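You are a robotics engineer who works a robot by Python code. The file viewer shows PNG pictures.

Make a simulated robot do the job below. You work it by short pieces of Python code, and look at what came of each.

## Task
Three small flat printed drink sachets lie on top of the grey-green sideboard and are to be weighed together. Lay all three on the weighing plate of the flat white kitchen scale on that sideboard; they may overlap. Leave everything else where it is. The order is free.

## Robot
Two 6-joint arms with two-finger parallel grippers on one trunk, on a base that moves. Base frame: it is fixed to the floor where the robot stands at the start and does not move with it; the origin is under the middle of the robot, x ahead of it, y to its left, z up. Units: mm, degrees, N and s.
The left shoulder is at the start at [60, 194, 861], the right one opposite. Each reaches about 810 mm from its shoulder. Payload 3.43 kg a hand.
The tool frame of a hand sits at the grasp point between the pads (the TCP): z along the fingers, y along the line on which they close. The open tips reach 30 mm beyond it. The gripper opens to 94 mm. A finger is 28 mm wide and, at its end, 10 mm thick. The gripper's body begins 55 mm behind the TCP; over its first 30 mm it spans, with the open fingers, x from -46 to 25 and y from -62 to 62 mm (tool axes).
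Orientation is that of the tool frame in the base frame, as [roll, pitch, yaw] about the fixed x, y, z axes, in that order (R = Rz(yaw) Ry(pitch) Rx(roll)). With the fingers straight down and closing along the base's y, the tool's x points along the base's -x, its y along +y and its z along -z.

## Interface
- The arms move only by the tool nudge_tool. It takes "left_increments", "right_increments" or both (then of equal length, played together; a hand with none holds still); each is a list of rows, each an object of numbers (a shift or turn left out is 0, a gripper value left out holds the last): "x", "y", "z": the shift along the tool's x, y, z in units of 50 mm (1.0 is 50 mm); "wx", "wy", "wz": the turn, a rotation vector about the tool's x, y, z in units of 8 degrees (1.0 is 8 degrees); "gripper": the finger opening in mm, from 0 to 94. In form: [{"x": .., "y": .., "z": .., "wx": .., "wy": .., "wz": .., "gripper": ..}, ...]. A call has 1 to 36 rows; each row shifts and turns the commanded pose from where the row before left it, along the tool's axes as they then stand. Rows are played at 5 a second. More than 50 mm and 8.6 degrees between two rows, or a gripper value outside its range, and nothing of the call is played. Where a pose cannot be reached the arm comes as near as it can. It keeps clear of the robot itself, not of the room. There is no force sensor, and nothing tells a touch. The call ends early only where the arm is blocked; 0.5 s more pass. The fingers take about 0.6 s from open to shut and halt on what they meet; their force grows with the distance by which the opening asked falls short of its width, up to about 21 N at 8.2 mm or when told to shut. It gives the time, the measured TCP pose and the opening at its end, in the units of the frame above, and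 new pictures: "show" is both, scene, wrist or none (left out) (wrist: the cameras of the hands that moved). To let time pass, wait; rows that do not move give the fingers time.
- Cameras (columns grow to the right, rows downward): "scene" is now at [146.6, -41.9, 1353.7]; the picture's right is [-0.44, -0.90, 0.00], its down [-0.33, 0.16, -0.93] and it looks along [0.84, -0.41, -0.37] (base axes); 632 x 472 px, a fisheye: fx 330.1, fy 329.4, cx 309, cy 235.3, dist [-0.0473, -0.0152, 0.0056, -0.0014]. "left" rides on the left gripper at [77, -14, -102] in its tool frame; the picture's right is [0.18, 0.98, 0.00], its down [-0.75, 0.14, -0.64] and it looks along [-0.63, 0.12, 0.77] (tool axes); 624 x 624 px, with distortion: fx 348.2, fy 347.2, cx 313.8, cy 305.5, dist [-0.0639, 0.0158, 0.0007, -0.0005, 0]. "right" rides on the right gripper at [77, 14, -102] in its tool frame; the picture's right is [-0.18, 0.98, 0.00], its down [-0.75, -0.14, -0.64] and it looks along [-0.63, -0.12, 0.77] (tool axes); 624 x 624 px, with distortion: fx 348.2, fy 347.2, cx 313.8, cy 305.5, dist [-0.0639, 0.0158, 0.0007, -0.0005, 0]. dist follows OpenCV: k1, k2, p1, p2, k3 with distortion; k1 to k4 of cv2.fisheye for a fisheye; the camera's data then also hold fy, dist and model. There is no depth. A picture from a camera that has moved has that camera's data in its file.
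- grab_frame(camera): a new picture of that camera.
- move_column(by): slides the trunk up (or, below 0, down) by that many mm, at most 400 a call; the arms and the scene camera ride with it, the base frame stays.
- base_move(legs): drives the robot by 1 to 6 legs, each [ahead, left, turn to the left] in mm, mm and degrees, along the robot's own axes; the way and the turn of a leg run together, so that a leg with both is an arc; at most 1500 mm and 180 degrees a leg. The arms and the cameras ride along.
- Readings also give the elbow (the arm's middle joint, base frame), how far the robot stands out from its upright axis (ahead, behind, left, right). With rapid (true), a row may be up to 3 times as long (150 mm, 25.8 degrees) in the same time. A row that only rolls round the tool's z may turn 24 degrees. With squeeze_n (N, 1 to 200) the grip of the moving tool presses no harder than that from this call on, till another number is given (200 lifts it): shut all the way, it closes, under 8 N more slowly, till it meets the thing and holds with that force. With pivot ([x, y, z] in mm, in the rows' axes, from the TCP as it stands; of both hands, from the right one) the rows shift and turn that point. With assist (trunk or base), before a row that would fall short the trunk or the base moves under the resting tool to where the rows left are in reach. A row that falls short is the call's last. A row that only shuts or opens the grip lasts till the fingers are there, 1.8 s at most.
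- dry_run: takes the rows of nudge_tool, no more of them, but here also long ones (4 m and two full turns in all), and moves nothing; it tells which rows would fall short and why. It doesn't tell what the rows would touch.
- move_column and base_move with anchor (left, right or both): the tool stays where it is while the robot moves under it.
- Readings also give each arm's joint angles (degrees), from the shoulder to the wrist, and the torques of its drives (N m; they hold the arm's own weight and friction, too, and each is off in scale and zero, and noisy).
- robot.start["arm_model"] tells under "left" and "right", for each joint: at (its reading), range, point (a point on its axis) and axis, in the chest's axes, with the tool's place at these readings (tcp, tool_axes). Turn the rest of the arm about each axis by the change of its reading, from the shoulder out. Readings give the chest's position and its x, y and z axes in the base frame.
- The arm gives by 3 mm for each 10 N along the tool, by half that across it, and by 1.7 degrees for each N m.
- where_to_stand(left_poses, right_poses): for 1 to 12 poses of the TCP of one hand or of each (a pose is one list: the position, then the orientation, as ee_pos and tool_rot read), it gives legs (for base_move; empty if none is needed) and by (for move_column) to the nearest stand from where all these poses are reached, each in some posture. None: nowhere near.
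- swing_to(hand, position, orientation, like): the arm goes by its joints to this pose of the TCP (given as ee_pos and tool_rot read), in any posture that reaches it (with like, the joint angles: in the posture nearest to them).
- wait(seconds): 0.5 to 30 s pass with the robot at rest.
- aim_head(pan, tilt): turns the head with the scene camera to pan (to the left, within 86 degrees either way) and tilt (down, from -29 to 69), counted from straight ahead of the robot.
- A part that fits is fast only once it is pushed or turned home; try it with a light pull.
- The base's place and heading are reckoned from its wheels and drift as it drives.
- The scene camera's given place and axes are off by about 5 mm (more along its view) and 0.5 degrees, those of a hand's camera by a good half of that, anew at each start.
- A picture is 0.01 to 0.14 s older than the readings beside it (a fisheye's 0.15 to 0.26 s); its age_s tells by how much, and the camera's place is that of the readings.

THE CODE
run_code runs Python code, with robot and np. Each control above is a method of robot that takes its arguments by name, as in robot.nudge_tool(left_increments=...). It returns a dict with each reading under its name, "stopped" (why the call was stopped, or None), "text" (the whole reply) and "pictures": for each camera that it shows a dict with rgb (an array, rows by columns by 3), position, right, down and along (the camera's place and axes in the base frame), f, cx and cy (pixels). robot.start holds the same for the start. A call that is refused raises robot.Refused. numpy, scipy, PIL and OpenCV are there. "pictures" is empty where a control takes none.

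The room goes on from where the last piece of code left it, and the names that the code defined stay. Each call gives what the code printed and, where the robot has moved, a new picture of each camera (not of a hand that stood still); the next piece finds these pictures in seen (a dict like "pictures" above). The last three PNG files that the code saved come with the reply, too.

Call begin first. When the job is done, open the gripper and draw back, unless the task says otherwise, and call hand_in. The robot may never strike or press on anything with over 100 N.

Request:
begin()

```text
The code runs in /workdir/runs/start0.
time_s: 0.0
left_ee_pos: [445.1, 92.6, 1074.5]
left_tool_rot: [-179.9, 0.1, -179.9]
left_width: 93.9
left_joint angles: [-31.9, 29.3, 0.0, 47.5, -18.4, 112.9, 26.1]
left_joint torques: [-4.83, -8.09, -0.18, -4.27, 0.04, -0.1, 0.06]
left_elbow: [215.6, 190.7, 1139.8]
right_ee_pos: [364.4, -255.9, 1053.5]
right_tool_rot: [-180.0, -0.1, -180.0]
right_width: 94.0
right_joint angles: [-14.4, 1.1, 0.0, 80.0, -20.0, 103.3, 10.5]
right_joint torques: [-3.4, -6.15, 0.37, -3.26, -0.01, 0.05, 0.0]
right_elbow: [101.0, -294.6, 1163.4]
trunk travel left (down, up): [-290.0, 300.0]
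robot x, y, heading: [0.0, -2.0, -0.2]
stands out: [492.0, 307.0, 356.0, 359.0]
chest position: [-1.0, 0.6, 862.3]
chest axes: [[1.0, 0.0, 0.0], [0.0, 1.0, 0.0], [0.0, 0.0, 1.0]]
head pan, tilt: [-25.8, 21.5]
at 0 s; pictures: scene, right, left
```

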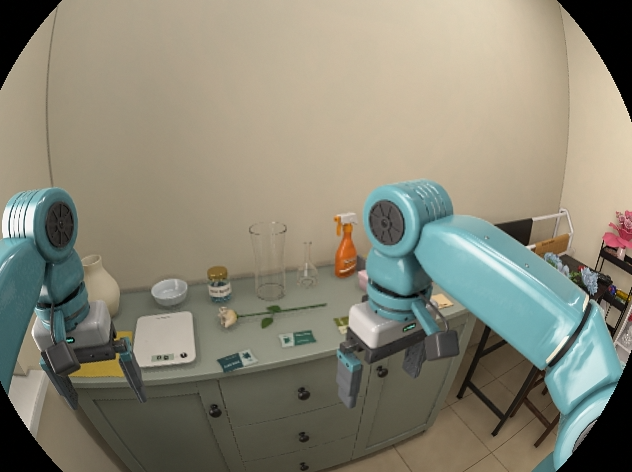

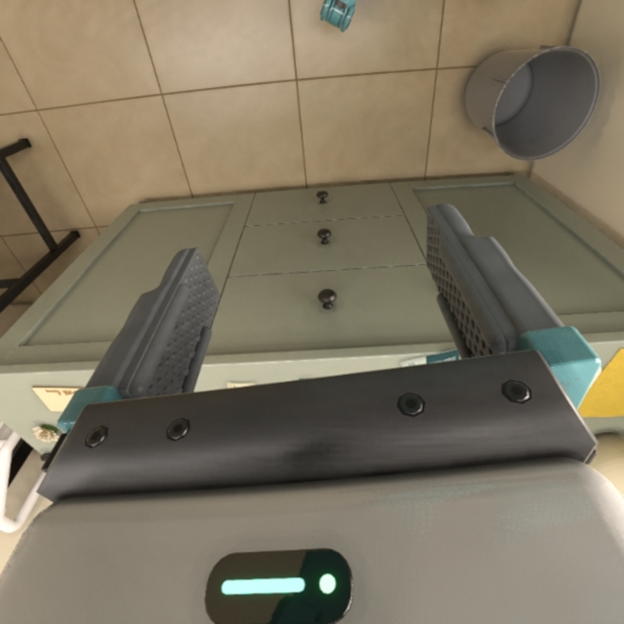

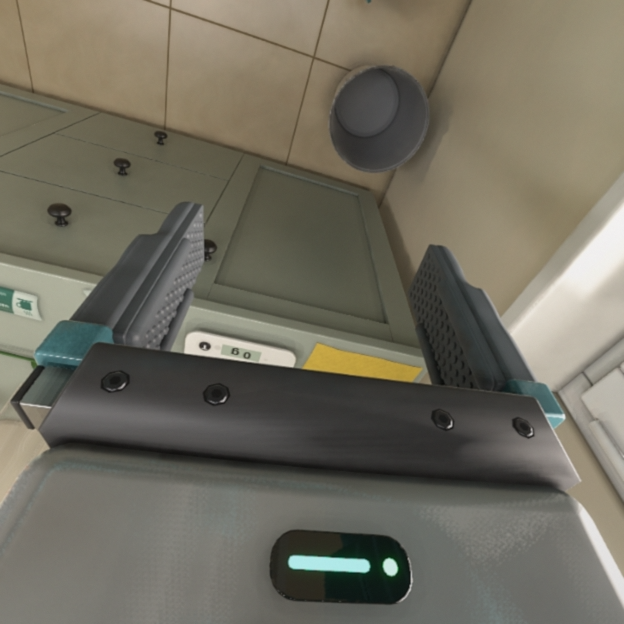

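```python
import numpy as np, cv2, json
from PIL import Image
s=robot.start
print(s.keys())
for k,v in s['pictures'].items():
    print(k,{a:(b if a!='rgb' else b.shape) for a,b in v.items()})
print(s['arm_model'])
im=s['pictures']['scene']['rgb']
Image.fromarray(im[190:420,60:480]).resize((1680,920),Image.LANCZOS).save('a.png')
```

```text
dict_keys(['stopped', 'text', 'time_s', 'left_ee_pos', 'left_tool_rot', 'left_width', 'left_joint angles', 'left_joint torques', 'left_elbow', 'right_ee_pos', 'right_tool_rot', 'right_width', 'right_joint angles', 'right_joint torques', 'right_elbow', 'trunk travel left (down, up)', 'robot x, y, heading', 'stands out', 'chest position', 'chest axes', 'head pan, tilt', 'pictures', 'arm_model'])
scene {'position': array([ 146.6,  -41.9, 1353.7]), 'right': array([-0.4354, -0.9003,  0.    ]), 'down': array([-0.3304,  0.1598, -0.9302]), 'along': array([ 0.8374, -0.405 , -0.367 ]), 'f': 330.1, 'cx': 309.0, 'cy': 235.3, 'fy': 329.4, 'dist': array([-0.0473, -0.0152,  0.0056, -0.0014]), 'model': 'fisheye', 'age_s': 0.243, 'rgb': (472, 632, 3)}
right {'position': array([ 286.5, -242.8, 1156.1]), 'right': array([ 1.853e-01,  9.827e-01, -9.000e-04]), 'down': array([ 0.7543, -0.1417,  0.641 ]), 'along': array([ 0.6298, -0.1195, -0.7675]), 'f': 348.2, 'cx': 313.8, 'cy': 305.5, 'fy': 347.2, 'dist': array([-0.0639,  0.0158,  0.0007, -0.0005,  0.    ]), 'model': 'radial', 'age_s': 0.116, 'rgb': (624, 624, 3)}
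left {'position': array([ 367.5,   78.3, 1177. ]), 'right': array([-0.1837,  0.9829, -0.0016]), 'down': array([0.7542, 0.1419, 0.6411]), 'along': array([ 0.6305,  0.1167, -0.7674]), 'f': 348.2, 'cx': 313.8, 'cy': 305.5, 'fy': 347.2, 'dist': array([-0.0639,  0.0158,  0.0007, -0.0005,  0.    ]), 'model': 'radial', 'age_s': 0.139, 'rgb': (624, 624, 3)}
{'left': {'at': [-31.92, 29.34, 0.0, 47.48, -18.4, 112.92, 26.11], 'range': [[-129.0, 129.0], [-84.0, 118.0], [0.0, 0.0], [2.0, 147.0], [-164.0, 164.0], [-115.0, 115.0], [-172.0, 172.0]], 'point': [[60.0, 140.8, -146.8], [60.0, 194.4, 0.0], [99.8, 199.7, 86.8], [218.4, 191.0, 278.6], [286.0, 170.2, 344.4], [444.2, 92.6, 419.1], [444.2, 92.5, 349.1]], 'axis': [[0.0, 0.3429, 0.9394], [0.5288, 0.7973, -0.291], [0.0, 0.0, 0.0], [0.5288, 0.7973, -0.291], [-0.8264, 0.4055, -0.3908], [0.4407, 0.8977, -0.0005], [-0.0011, 0.0011, 1.0]], 'slides': [False, False, False, False, False, False, False], 'tcp': [444.4, 92.4, 214.1], 'tool_axes': [[-1.0, 0.0007, -0.0011], [0.0007, 1.0, -0.0011], [0.0011, -0.0011, -1.0]]}, 'right': {'at': [-14.42, 1.12, 0.0, 79.98, -19.95, 103.28, 10.54], 'range': [[-129.0, 129.0], [-84.0, 118.0], [0.0, 0.0], [2.0, 147.0], [-164.0, 164.0], [-115.0, 115.0], [-172.0, 172.0]], 'point': [[60.0, -140.8, -146.8], [60.0, -194.4, 0.0], [61.8, -226.7, 89.9], [99.9, -293.7, 302.1], [180.8, -290.8, 354.8], [363.9, -256.8, 398.8], [363.9, -256.8, 328.8]], 'axis': [[0.0, 0.3429, -0.9394], [-0.249, 0.9098, 0.3321], [0.0, 0.0, 0.0], [-0.249, 0.9098, 0.3321], [0.9569, 0.178, 0.2297], [-0.1829, 0.9831, 0.0], [0.0, 0.0, -1.0]], 'slides': [False, False, False, False, False, False, False], 'tcp': [363.9, -256.8, 193.8], 'tool_axes': [[-1.0, 0.0, 0.0], [0.0, 1.0, 0.0], [0.0, 0.0, -1.0]]}}
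at 0 s; pictures: a.png
```

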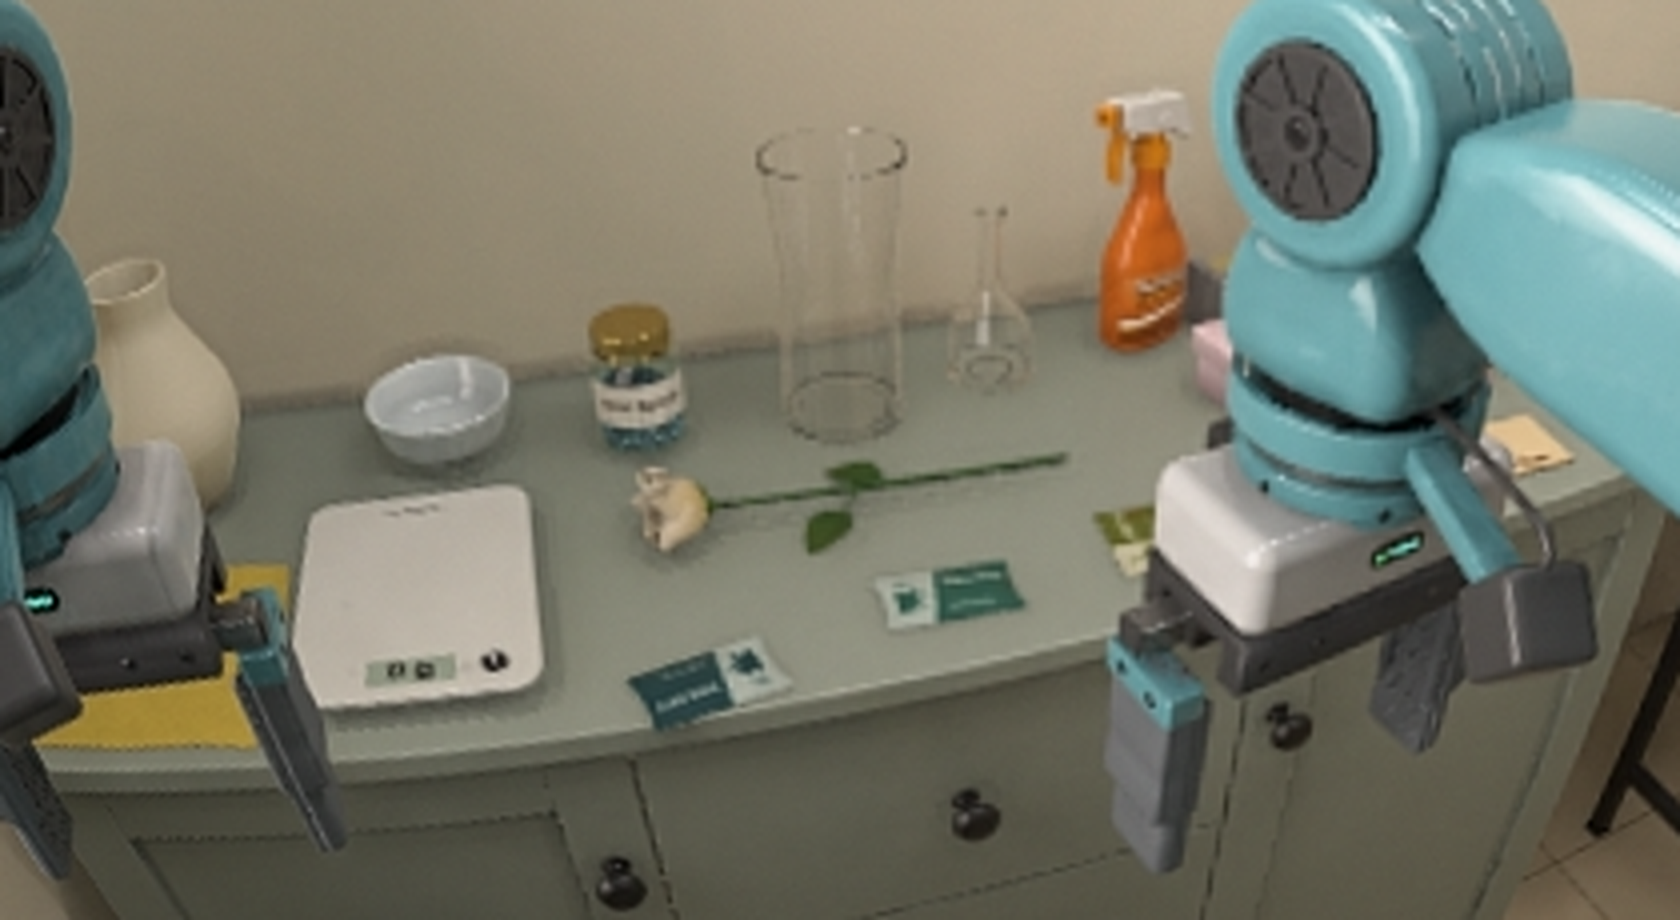

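```python
from scipy.spatial.transform import Rotation as Rot
def Kof(p): return np.array([[p['f'],0,p['cx']],[0,p.get('fy',p['f']),p['cy']],[0,0,1.]])
def Rof(p): return np.stack([p['right'],p['down'],p['along']],1)
def ray(p,uv):
    uv=np.array(uv,float).reshape(-1,1,2)
    if p['model']=='fisheye': n=cv2.fisheye.undistortPoints(uv,Kof(p),np.array(p['dist'],float).reshape(4,1))
    else: n=cv2.undistortPointsIter(uv,Kof(p),np.array(p['dist'],float),None,None,(3,100,1e-9))
    n=n.reshape(-1,2); d=np.c_[n,np.ones(len(n))]@Rof(p).T
    d/=np.linalg.norm(d,axis=1)[:,None]
    return d if len(d)>1 else d[0]
def proj(p,X):
    X=np.array(X,float).reshape(-1,3); c=(X-p['position'])@Rof(p)
    if p['model']=='fisheye': uv,_=cv2.fisheye.projectPoints(c.reshape(-1,1,3),np.zeros(3),np.zeros(3),Kof(p),np.array(p['dist'],float).reshape(4,1))
    else: uv,_=cv2.projectPoints(c,np.zeros(3),np.zeros(3),Kof(p),np.array(p['dist'],float))
    uv=uv.reshape(-1,2); return uv if len(uv)>1 else uv[0]
def onz(p,uv,z):
    d=ray(p,uv); d=np.atleast_2d(d); t=(z-p['position'][2])/d[:,2]
    X=p['position']+t[:,None]*d
    return X if len(X)>1 else X[0]
def tri(*obs):
    A=np.zeros((3,3));b=np.zeros(3)
    for p,uv in obs:
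        d=ray(p,uv);M=np.eye(3)-np.outer(d,d);A+=M;b+=M@p['position']
    X=np.linalg.solve(A,b)
    return X,[float(np.linalg.norm(np.cross(X-p['position'],ray(p,uv))).round(1)) for p,uv in obs]
def crop(p,x0,y0,x1,y1,sc,name):
    im=p['rgb'] if isinstance(p,dict) else p
    Image.fromarray(im[y0:y1,x0:x1]).resize((int((x1-x0)*sc),int((y1-y0)*sc)),Image.BICUBIC).save(name)
def ortho(p,x0,x1,y0,y1,z,res,name=None,grid=50):
    # top view: up = +x, left = +y
    xs=np.arange(x1,x0,-res); ys=np.arange(y1,y0,-res)
    XX,YY=np.meshgrid(xs,ys,indexing='ij')
    P=np.c_[XX.ravel(),YY.ravel(),np.full(XX.size,z)]
    uv=proj(p,P).reshape(len(xs),len(ys),2).astype(np.float32)
    c=((P-p['position'])@Rof(p)); ang=np.degrees(np.arccos(c[:,2]/np.linalg.norm(c,axis=1))).reshape(XX.shape)
    im=cv2.remap(p['rgb'],uv[...,0],uv[...,1],cv2.INTER_CUBIC)
    im[ang>(80 if p['model']=='fisheye' else 58)]=0
    im=np.ascontiguousarray(im)
    if grid:
        ov=im.copy()
        for x in np.arange(np.ceil(x0/grid)*grid,x1,grid):
            r=int(round((x1-x)/res)); cv2.line(ov,(0,r),(im.shape[1],r),(255,0,0),1); cv2.putText(im,str(int(x)),(2,r-2),0,0.45,(255,255,0),1)
        for y in np.arange(np.ceil(y0/grid)*grid,y1,grid):
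            c_=int(round((y1-y)/res)); cv2.line(ov,(c_,0),(c_,im.shape[0]),(255,0,0),1); cv2.putText(im,str(int(y)),(c_+2,12),0,0.45,(255,255,0),1)
        im=cv2.addWeighted(im,0.75,ov,0.25,0)
    if name: Image.fromarray(im).save(name)
    return im
P0=s['pictures']
np.set_printoptions(precision=1,suppress=True)
print('button',tri((P0['scene'],(183.7,355.2)),(P0['left'],(204.5,345.5))))
print('knob top',tri((P0['scene'],(303.7,394)),(P0['left'],(59,212)),(P0['right'],(327,298))))
print('yellow corner',tri((P0['scene'],(123,376.5)),(P0['left'],(317,344))))
```

```text
button (array([757.2, -10.7, 834.5]), [4.0, 4.0])
knob top (array([ 680.4, -289.7,  659.4]), [6.3, 5.9, 3.4])
yellow corner (array([704.3, 144.2, 850.3]), [1.9, 1.9])
at 0 s; pictures: none, as the robot has not moved
```

```python
ortho(P0['scene'],600,1200,-1000,300,825,1.0,'a.png',100)
r=robot.aim_head(pan=-20,tilt=38)
print(r['text'])
```

```text
time_s: 1.2
left_ee_pos: [445.1, 92.6, 1074.5]
left_tool_rot: [-179.9, 0.1, -179.9]
left_width: 93.9
left_joint angles: [-31.9, 29.3, 0.0, 47.5, -18.4, 112.9, 26.1]
left_joint torques: [-4.87, -8.12, -0.11, -4.3, 0.06, -0.07, 0.05]
left_elbow: [215.6, 190.7, 1139.8]
right_ee_pos: [364.5, -256.0, 1053.5]
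right_tool_rot: [-180.0, -0.1, -180.0]
right_width: 94.0
right_joint angles: [-14.4, 1.1, 0.0, 80.0, -20.0, 103.3, 10.5]
right_joint torques: [-3.41, -6.12, 0.27, -3.25, 0.0, 0.06, -0.01]
right_elbow: [101.0, -294.6, 1163.4]
trunk travel left (down, up): [-290.0, 300.0]
robot x, y, heading: [0.0, -2.0, -0.2]
stands out: [493.0, 307.0, 356.0, 359.0]
chest position: [-1.0, 0.6, 862.3]
chest axes: [[1.0, 0.0, 0.0], [0.0, 1.0, 0.0], [0.0, 0.0, 1.0]]
head pan, tilt: [-20.1, 38.1]
at 1 s; pictures: scene, a.png
```

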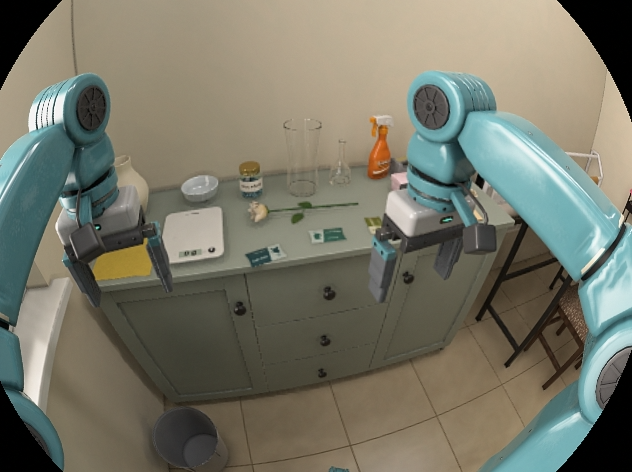

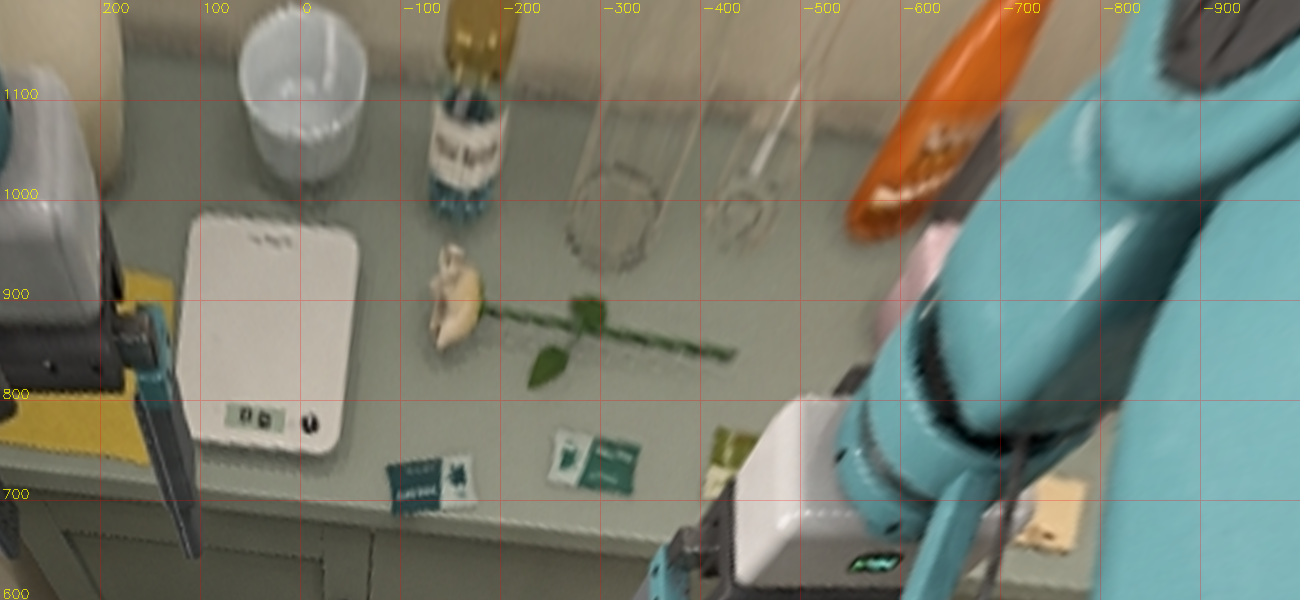

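```python
r=robot.move_column(by=120)
r=robot.aim_head(pan=-20,tilt=65)
print(r['text'])
print(robot.where_to_stand(left_poses=[[715,-130,860,180,0,180],[735,-440,860,180,0,180],[860,28,880,180,0,180],[735,-440,960,180,0,180],[860,28,960,180,0,180]]))
```

```text
time_s: 4.6
left_ee_pos: [444.7, 92.2, 1194.7]
left_tool_rot: [-179.9, 0.1, -179.9]
left_width: 93.9
left_joint angles: [-31.9, 29.3, 0.0, 47.6, -18.4, 112.8, 26.1]
left_joint torques: [-4.71, -7.74, -0.26, -4.41, 0.04, -0.05, 0.04]
left_elbow: [218.2, 192.6, 1258.4]
right_ee_pos: [362.8, -256.5, 1174.6]
right_tool_rot: [-180.0, -0.1, -180.0]
right_width: 94.0
right_joint angles: [-14.5, 1.1, 0.0, 80.0, -20.0, 103.3, 10.6]
right_joint torques: [-3.41, -6.17, 0.27, -3.28, 0.0, 0.06, 0.01]
right_elbow: [99.9, -295.1, 1284.5]
trunk travel left (down, up): [-410.0, 180.0]
robot x, y, heading: [0.0, -2.0, -0.2]
stands out: [493.0, 308.0, 356.0, 359.0]
chest position: [0.9, 0.5, 981.1]
chest axes: [[1.0, 0.0, -0.0001], [0.0, 1.0, 0.0], [0.0001, 0.0, 1.0]]
head pan, tilt: [-20.1, 65.1]
{'stopped': None, 'text': 'legs: [[300.0, -300.0, 0.0], [0.0, 0.0, -15.0]]\nby: 100.0', 'legs': [[300.0, -300.0, 0.0], [0.0, 0.0, -15.0]], 'by': 100.0, 'pictures': {}}
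at 5 s; pictures: scene, right, left
```

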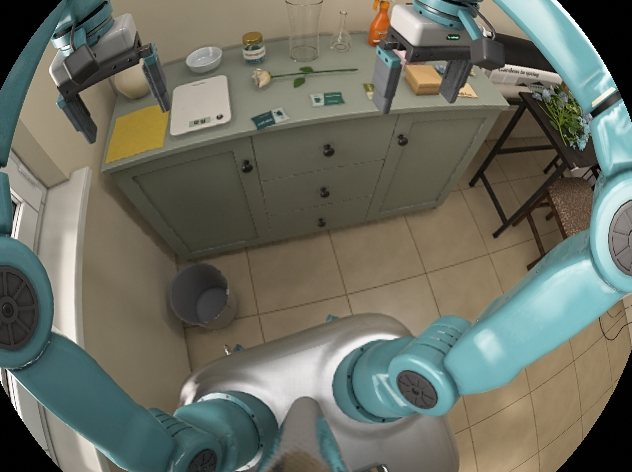

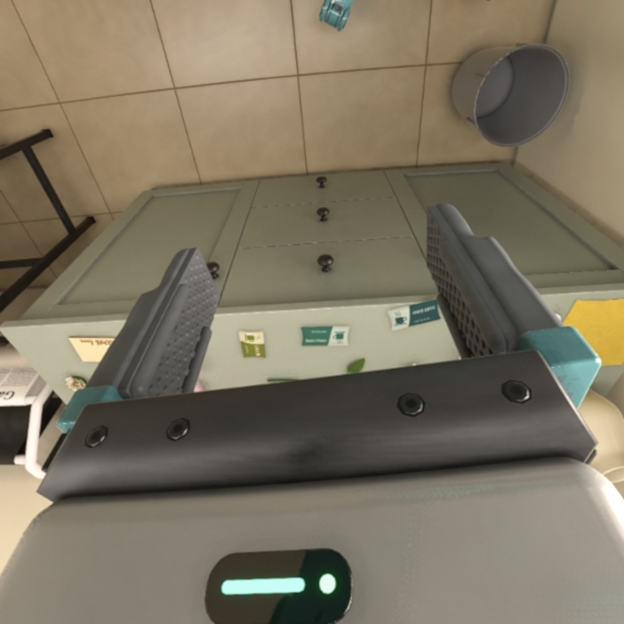

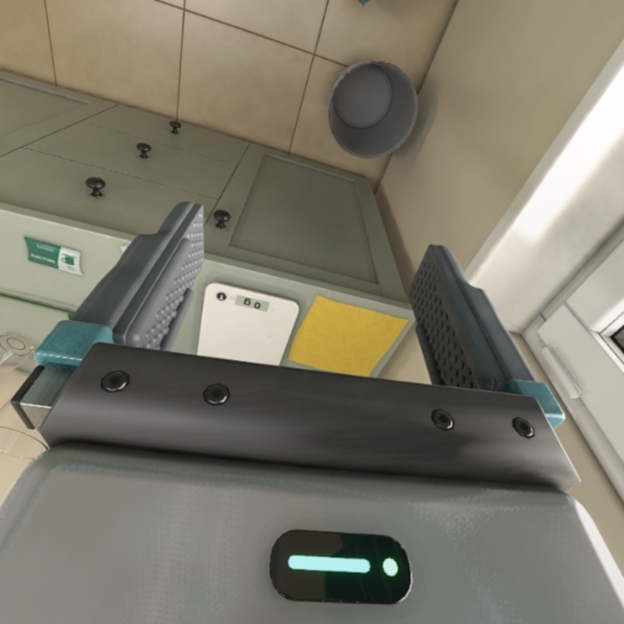

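```python
print(onz(seen['scene'],[(331,318),(235,350),(213,305),(190,259),(435,207),(497,233)],0))
print(onz(seen['right'],[(335,28),(335,10),(490,90),(515,160),(150,188)],0))
print(tri((seen['right'],(335,14)),(seen['scene'],(332,318))))
print('bin rim',onz(seen['left'],[(373,62),(373,157),(329,110),(417,110)],280))
print(tri((seen['right'],(302,326.5)),(seen['left'],(24,236))))
print(tri((seen['right'],(349,345)),(seen['left'],(81,275))))
print(tri((seen['right'],(577,299)),(seen['left'],(318,295))))
ortho(seen['right'],600,900,-900,300,835,1.0,'a.png',100)
ortho(seen['left'],600,900,-900,300,835,1.0,'b.png',100)
```

```text
[[  330.7  -200.      0. ]
 [  331.    240.1     0. ]
 [  557.    278.      0. ]
 [  812.1   333.9     0. ]
 [  661.6  -921.6     0. ]
 [  396.4 -1210.9     0. ]]
[[ 302.7 -185.     0. ]
 [ 260.8 -178.6    0. ]
 [ 547.2  283.9    0. ]
 [ 792.9  400.8    0. ]
 [ 650.9 -944.5    0. ]]
(array([ 283.3, -182.6,  237.4]), [13.9, 13.9])
bin rim [[412.6 232.2 280. ]
 [634.2 296.9 280. ]
 [539.  149.1 280. ]
 [493.8 376.4 280. ]]
(array([ 723.3, -348.9,  797.4]), [3.0, 3.0])
(array([ 787.1, -267.9,  800.3]), [2.7, 2.7])
(array([753.6, 157. , 796.9]), [0.3, 0.3])
at 5 s; pictures: a.png, b.png
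```

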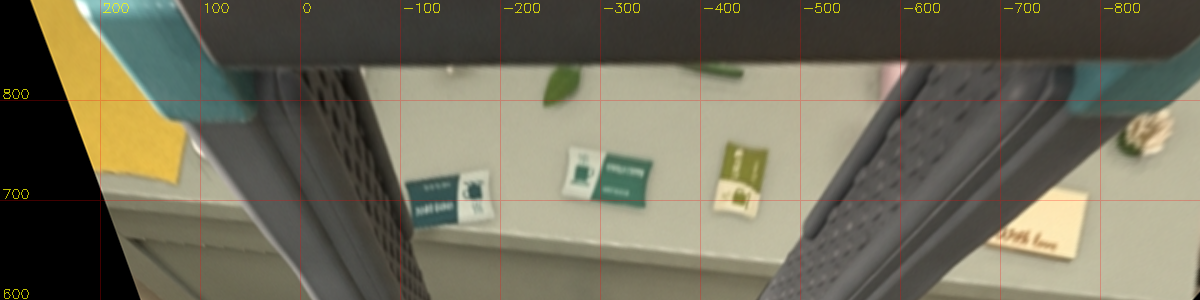

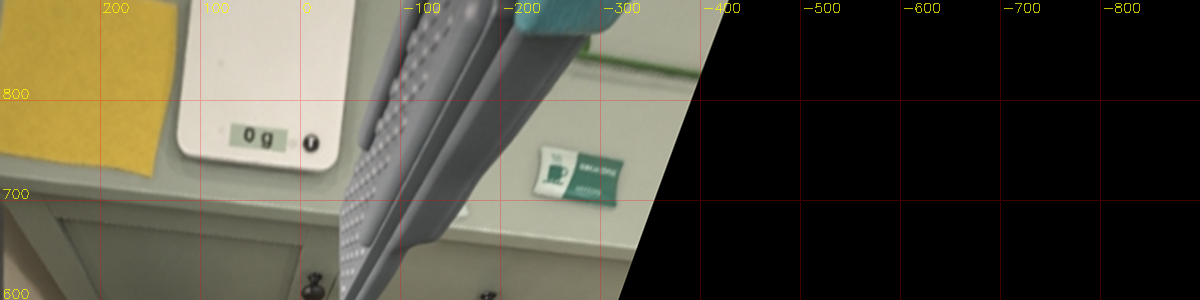

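```python
r=robot.base_move(legs=[[0,-260,0],[0,0,-6],[300,0,0]])
print(r['text'])
r=robot.aim_head(pan=0,tilt=52)
```

```text
time_s: 13.9
left_ee_pos: [744.4, -239.8, 1195.1]
left_tool_rot: [-179.9, 0.0, 174.1]
left_width: 93.9
left_joint angles: [-31.9, 29.3, 0.0, 47.4, -18.4, 112.9, 26.1]
left_joint torques: [-4.58, -8.09, -0.31, -3.87, 0.06, -0.21, 0.07]
left_elbow: [530.1, -120.9, 1262.6]
right_ee_pos: [628.1, -579.0, 1175.6]
right_tool_rot: [180.0, 0.1, 174.1]
right_width: 94.0
right_joint angles: [-14.4, 1.1, 0.0, 80.0, -19.9, 103.2, 10.6]
right_joint torques: [-3.52, -6.42, 0.34, -3.12, -0.06, -0.01, 0.03]
right_elbow: [363.8, -591.7, 1284.0]
trunk travel left (down, up): [-410.0, 180.0]
robot x, y, heading: [293.8, -288.0, -6.0]
stands out: [491.0, 314.0, 356.0, 359.0]
chest position: [293.7, -286.5, 980.7]
chest axes: [[0.9947, -0.1029, 0.001], [0.1029, 0.9947, -0.0004], [-0.0009, 0.0005, 1.0]]
head pan, tilt: [-20.1, 65.1]
at 15 s; pictures: scene, right, left
```

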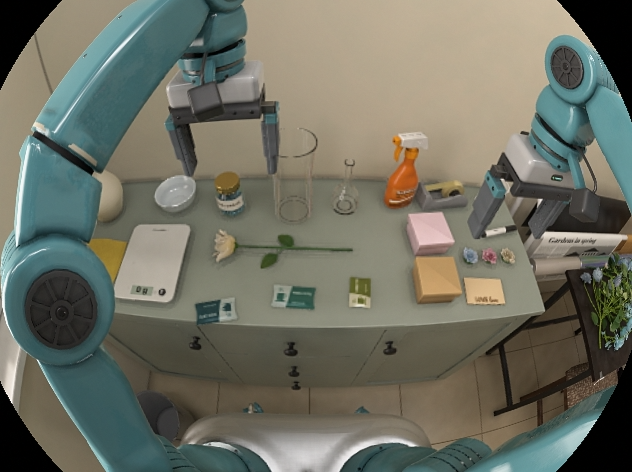

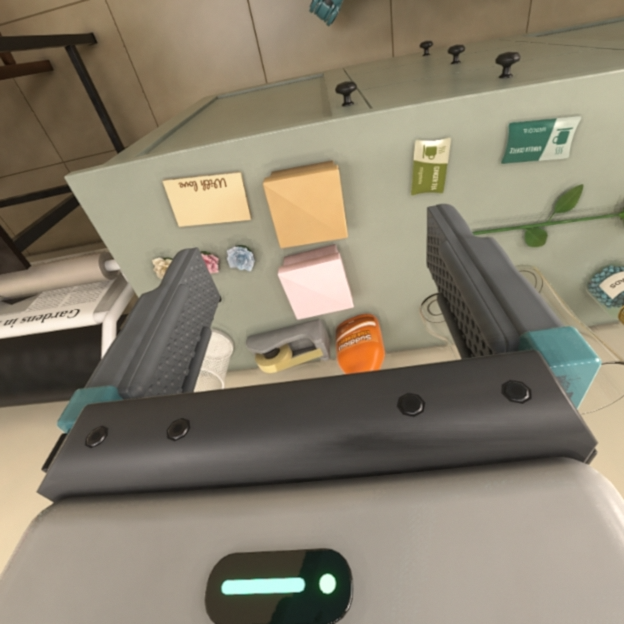

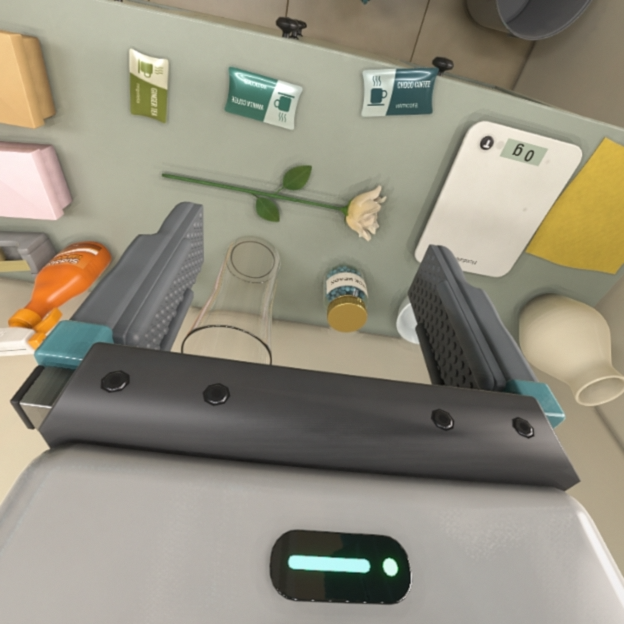

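```python
P1=dict(seen)
crop(P1['left'],110,20,460,150,4.5,'a.png')
crop(P1['right'],390,100,610,210,6,'b.png')
ortho(P1['left'],650,1100,-600,200,800,0.6,'c.png',50)
```

```text
at 15 s; pictures: a.png, b.png, c.png
```

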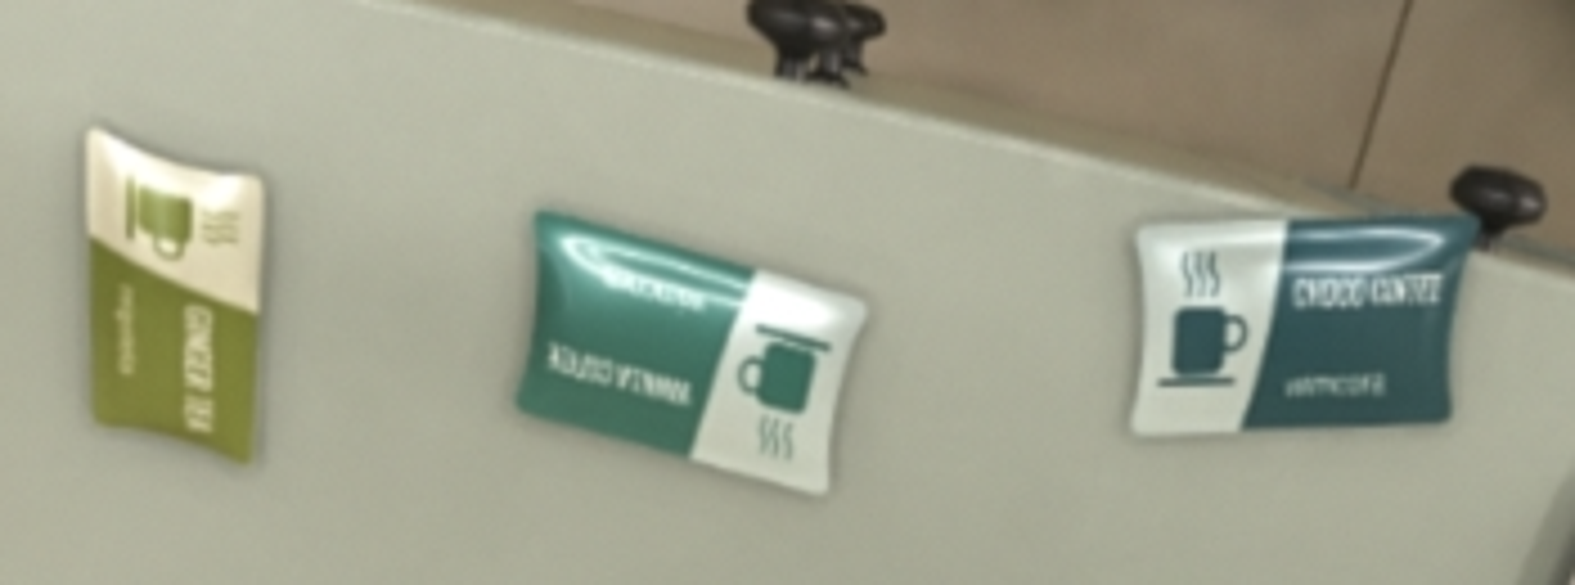

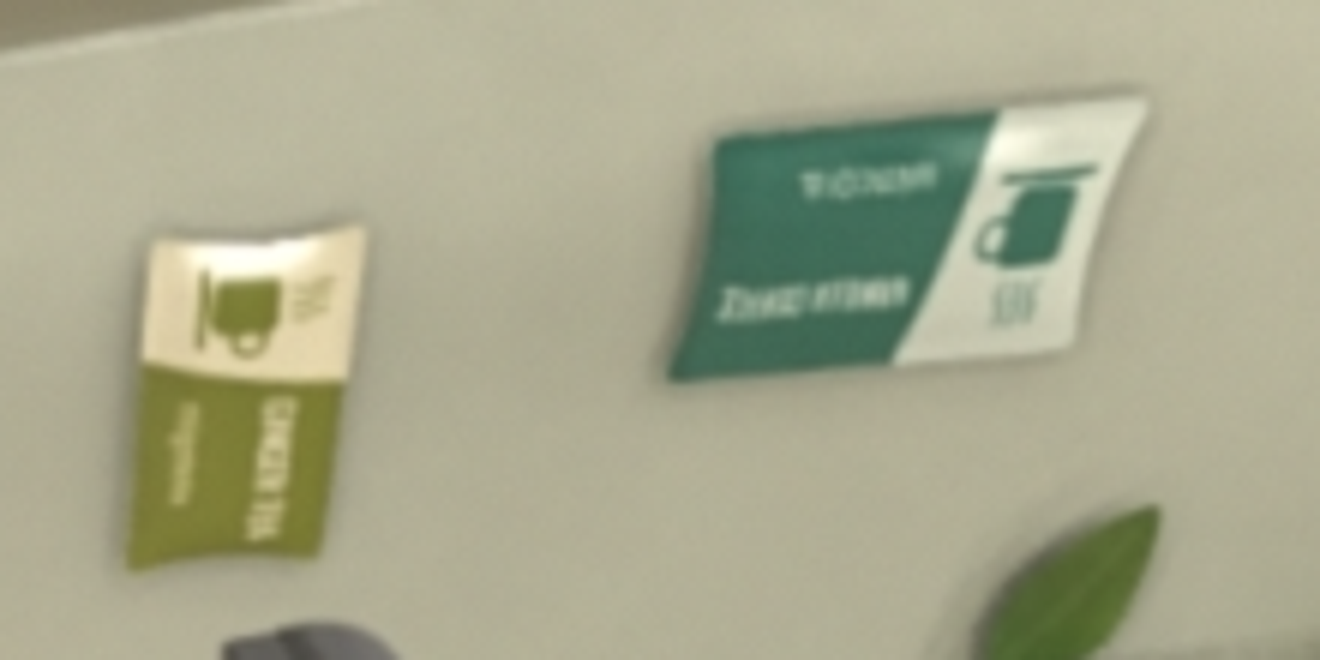

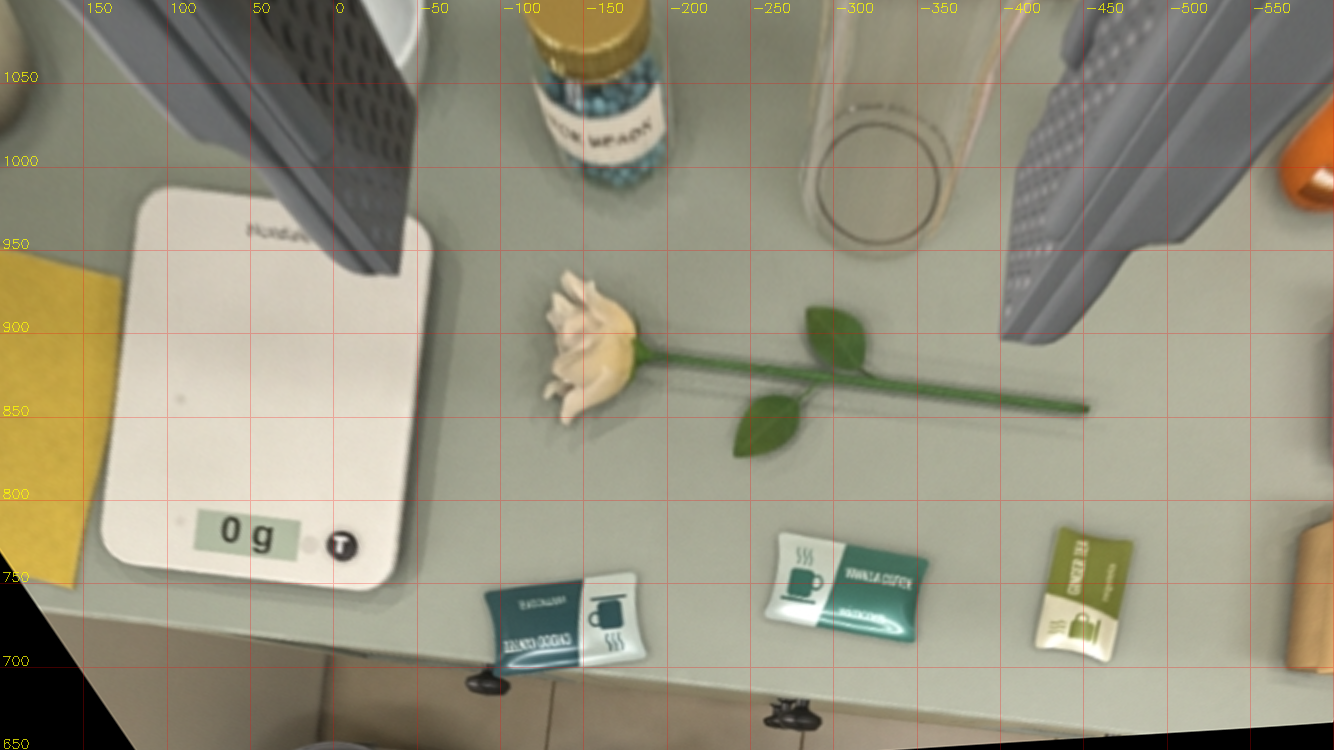

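```python
last=r
def RR(rpy): return Rot.from_euler('xyz',rpy,degrees=True)
def pose(h,r=None):
    r=r or last
    return np.array(r[h+'_ee_pos'],float),RR(r[h+'_tool_rot'])
def down(yaw,tilt=0,roll=0):
    # yaw 0: closing along base y, camera on robot's side; tilt>0 : fingers point forward
    return Rot.from_euler('z',yaw,degrees=True)*Rot.from_euler('y',-tilt,degrees=True)*Rot.from_euler('x',roll,degrees=True)*RR([180,0,180])
def rows_to(p0,R0,p1,R1,step=30,astep=6,grip=None):
    p1=np.array(p1,float)
    rv=(R0.inv()*R1).as_rotvec()
    n=max(1,int(np.ceil(np.linalg.norm(p1-p0)/step)),int(np.ceil(np.degrees(np.linalg.norm(rv))/astep)))
    rows=[];R=R0
    for i in range(n):
        d=R.inv().apply((p1-p0)/n)/50; w=np.degrees(rv)/n/8
        row=dict(x=float(d[0]),y=float(d[1]),z=float(d[2]),wx=float(w[0]),wy=float(w[1]),wz=float(w[2]))
        if grip is not None: row['gripper']=float(grip)
        rows.append(row); R=R*Rot.from_rotvec(rv/n)
    return rows
def status(h,r):
    print(h,'pos',r[h+'_ee_pos'],'rot',r[h+'_tool_rot'],'w',r[h+'_width'],'stopped',r['stopped'],'t',r['time_s'])
    print('   q',r[h+'_joint angles'],'tau',r[h+'_joint torques'],'chest',r['chest position'])
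def path(h,wps,step=30,astep=6,grip=None):
    p,R=pose(h);rows=[]
    for p1,R1 in wps:
        R1=R if R1 is None else R1
        rows+=rows_to(p,R,p1,R1,step,astep,grip); p=np.array(p1,float);R=R1
    return rows
def go(h,p1,R1=None,step=30,astep=6,grip=None,show='wrist',**kw):
    global last
    rows=path(h,[(p1,R1)],step,astep,grip)
    for i in range(0,len(rows),36):
        last=robot.nudge_tool(**{h+'_increments':rows[i:i+36]},show=show,**kw)
        if last['stopped']: break
    status(h,last); return last
def dry(h,wps):
    rows=path(h,wps,2000,170)
    print(robot.dry_run(**{h+'_increments':rows})['text'])
def cp(p,x0,y0,sc,uv): return (x0+(uv[0]+.5)/sc-.5,y0+(uv[1]+.5)/sc-.5)
L=lambda uv:cp(0,110,20,4.5,uv); Rr=lambda uv:cp(0,390,100,6,uv)
for a,b in [((90,128),(152,238)),((262,177),(366,226)),((250,465),(320,556)),((96,422),(128,571)),((538,211),(716,142)),((866,300),(1147,98)),((826,494),(1072,347)),((517,410),(668,380))]:
    print(tri((P1['left'],L(a)),(P1['right'],Rr(b))))
dry('left',[([750,-308,950],down(-8)),([750,-308,830],down(-8)),([750,-308,830],down(-98)),([750,-308,950],down(-98)),([880,35,950],down(-98))])
dry('left',[([750,-308,950],down(-8)),([750,-308,830],down(-8)),([750,-308,830],down(82)),([750,-308,950],down(82)),([880,35,950],down(82))])
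dry('left',[([745,-450,950],down(-8)),([745,-450,830],down(-8)),([750,-450,950],down(-8)),([880,35,950],down(-8)),([880,35,850],down(-8))])
```

```text
(array([ 703.9, -465.6,  797.9]), [0.6, 0.6])
(array([ 712.6, -420.9,  800.4]), [1.0, 1.0])
(array([ 785. , -435.9,  801.2]), [0.9, 0.9])
(array([ 776.7, -479.9,  799.6]), [1.3, 1.3])
(array([ 715.2, -347.6,  800.6]), [0.5, 0.5])
(array([ 729.5, -258.8,  801.9]), [0.3, 0.3])
(array([ 780.4, -267.3,  802.6]), [0.3, 0.3])
(array([ 764.7, -356.4,  800.9]), [0.3, 0.3])
every row is in reach
every row is in reach
left hand would fall short: row 1, 2, 3 (row 1: the arm would meet the robot's body; short by 35.0 mm and 0.0 degrees; another posture of the arm reaches the last pose; with assist the robot looks for a place from which the rows are in reach)
at 15 s; pictures: scene
```

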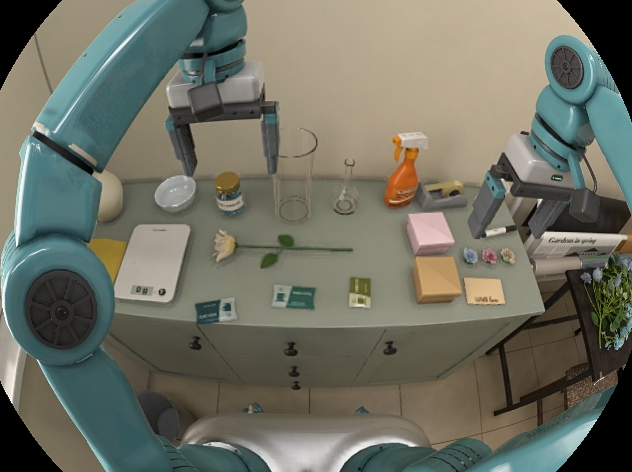

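```python
r=go('left',[747,-308,1000],down(-99.5))
V=[r['pictures']['left']]
r=go('left',[747,-308,900],down(-99.5))
V.append(r['pictures']['left'])
Image.fromarray(V[0]['rgb']).save('a.png')
```

```text
left pos [747.8, -308.5, 1000.0] rot [-179.8, -0.3, 80.3] w 93.9 stopped None t 18.7
   q [-30.9, 31.1, 0.0, 87.1, -18.1, 73.4, -56.0] tau [-5.27, -9.22, -0.16, -5.46, 0.0, -0.11, 0.08] chest [294.0, -287.1, 981.3]
left pos [748.4, -307.1, 899.5] rot [179.9, 0.1, 80.4] w 93.9 stopped None t 20.0
   q [-26.8, 36.6, 0.0, 98.7, -21.4, 55.9, -53.1] tau [-5.52, -10.29, -0.27, -4.51, 0.05, -0.02, 0.06] chest [293.7, -286.8, 981.3]
at 20 s; pictures: scene, left, a.png
```

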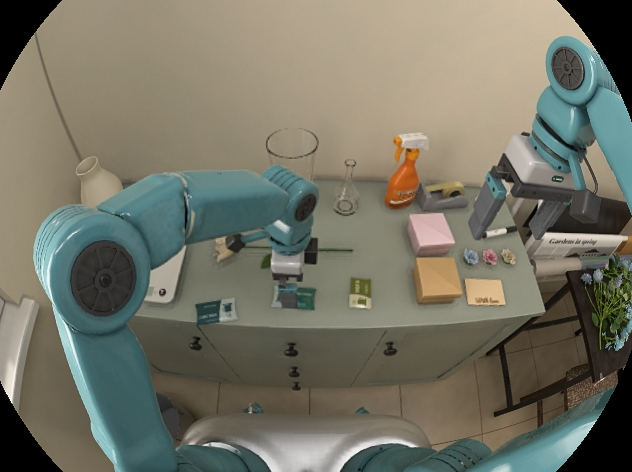

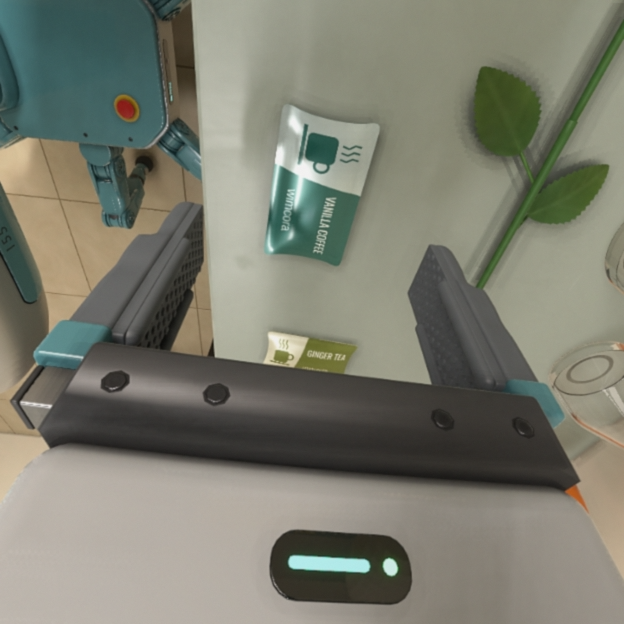

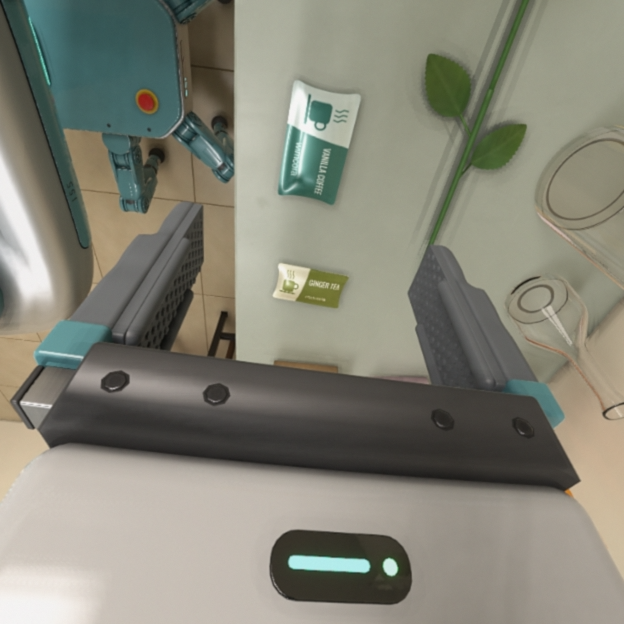

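```python
r=go('left',[748,-260,870],down(-99.5)); V.append(r['pictures']['left'])
r=go('left',[748,-308,865],down(-99.5)); V.append(r['pictures']['left'])
ims=[ortho(v,690,810,-380,-230,800,0.25,None,10) for v in V]
Image.fromarray(np.vstack([np.hstack(ims[:2]),np.hstack(ims[2:])])).save('a.png')
Image.fromarray(V[2]['rgb']).save('b.png')
```

```text
left pos [747.0, -260.5, 870.7] rot [179.9, 0.2, 80.9] w 93.9 stopped None t 20.9
   q [-20.5, 34.3, 0.0, 106.4, -24.7, 49.3, -54.8] tau [-5.29, -9.22, -0.38, -4.6, -0.07, -0.02, 0.1] chest [293.9, -287.2, 981.3]
left pos [748.0, -308.4, 864.7] rot [-179.8, 0.1, 80.4] w 93.9 stopped None t 21.9
   q [-25.7, 40.0, 0.0, 100.9, -23.4, 50.7, -51.2] tau [-5.45, -9.69, -0.42, -4.48, -0.04, 0.0, 0.1] chest [293.9, -286.7, 981.3]
at 22 s; pictures: scene, left, a.png, b.png
```

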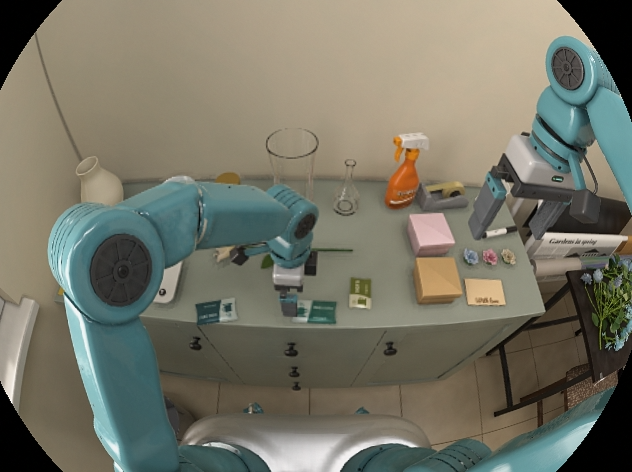

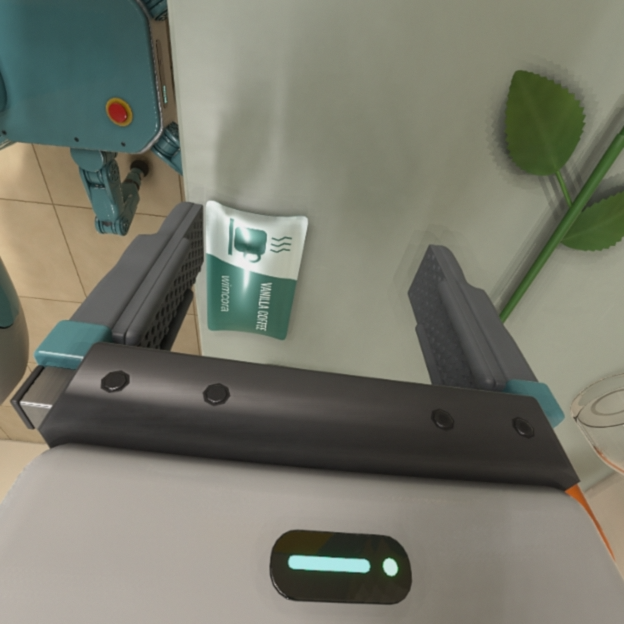

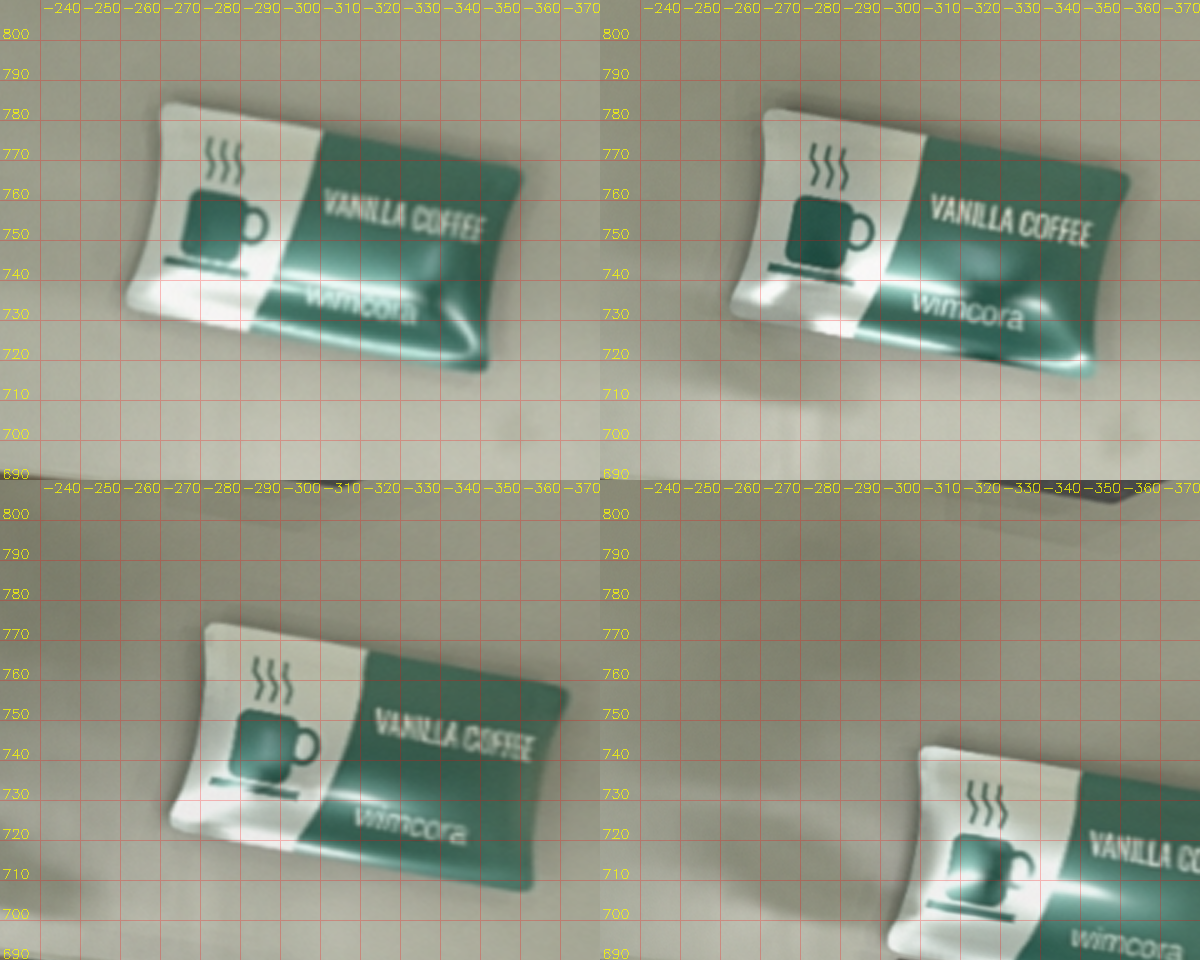

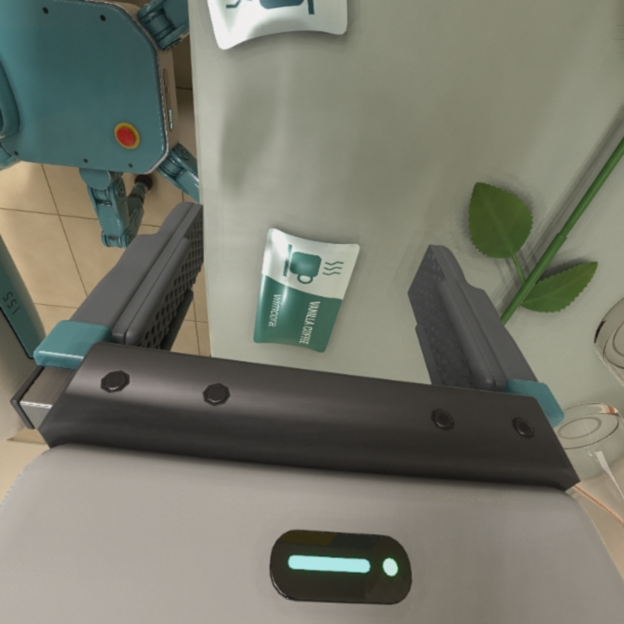

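```python
a=ortho(V[3],640,900,-480,-200,800,0.45,None,20)
b=ortho(seen['left'],640,900,-480,-200,800,0.45,None,20)
c=ortho(V[1],640,900,-480,-200,800,0.45,None,20)
d=ortho(V[2],640,900,-480,-200,800,0.45,None,20)
Image.fromarray(np.vstack([np.hstack([c,d]),np.hstack([a,b])])).save('a.png')
A=P1['scene']['rgb'][120:350,80:560];B=seen['scene']['rgb'][120:350,80:560]
Image.fromarray(np.vstack([A,B])).resize((1440,1380),Image.BICUBIC).save('b.png')
print([v['age_s'] for v in V],seen['left']['age_s'])
```

```text
[0.117, 0.122, 0.125, 0.129] 0.129
at 22 s; pictures: a.png, b.png
```

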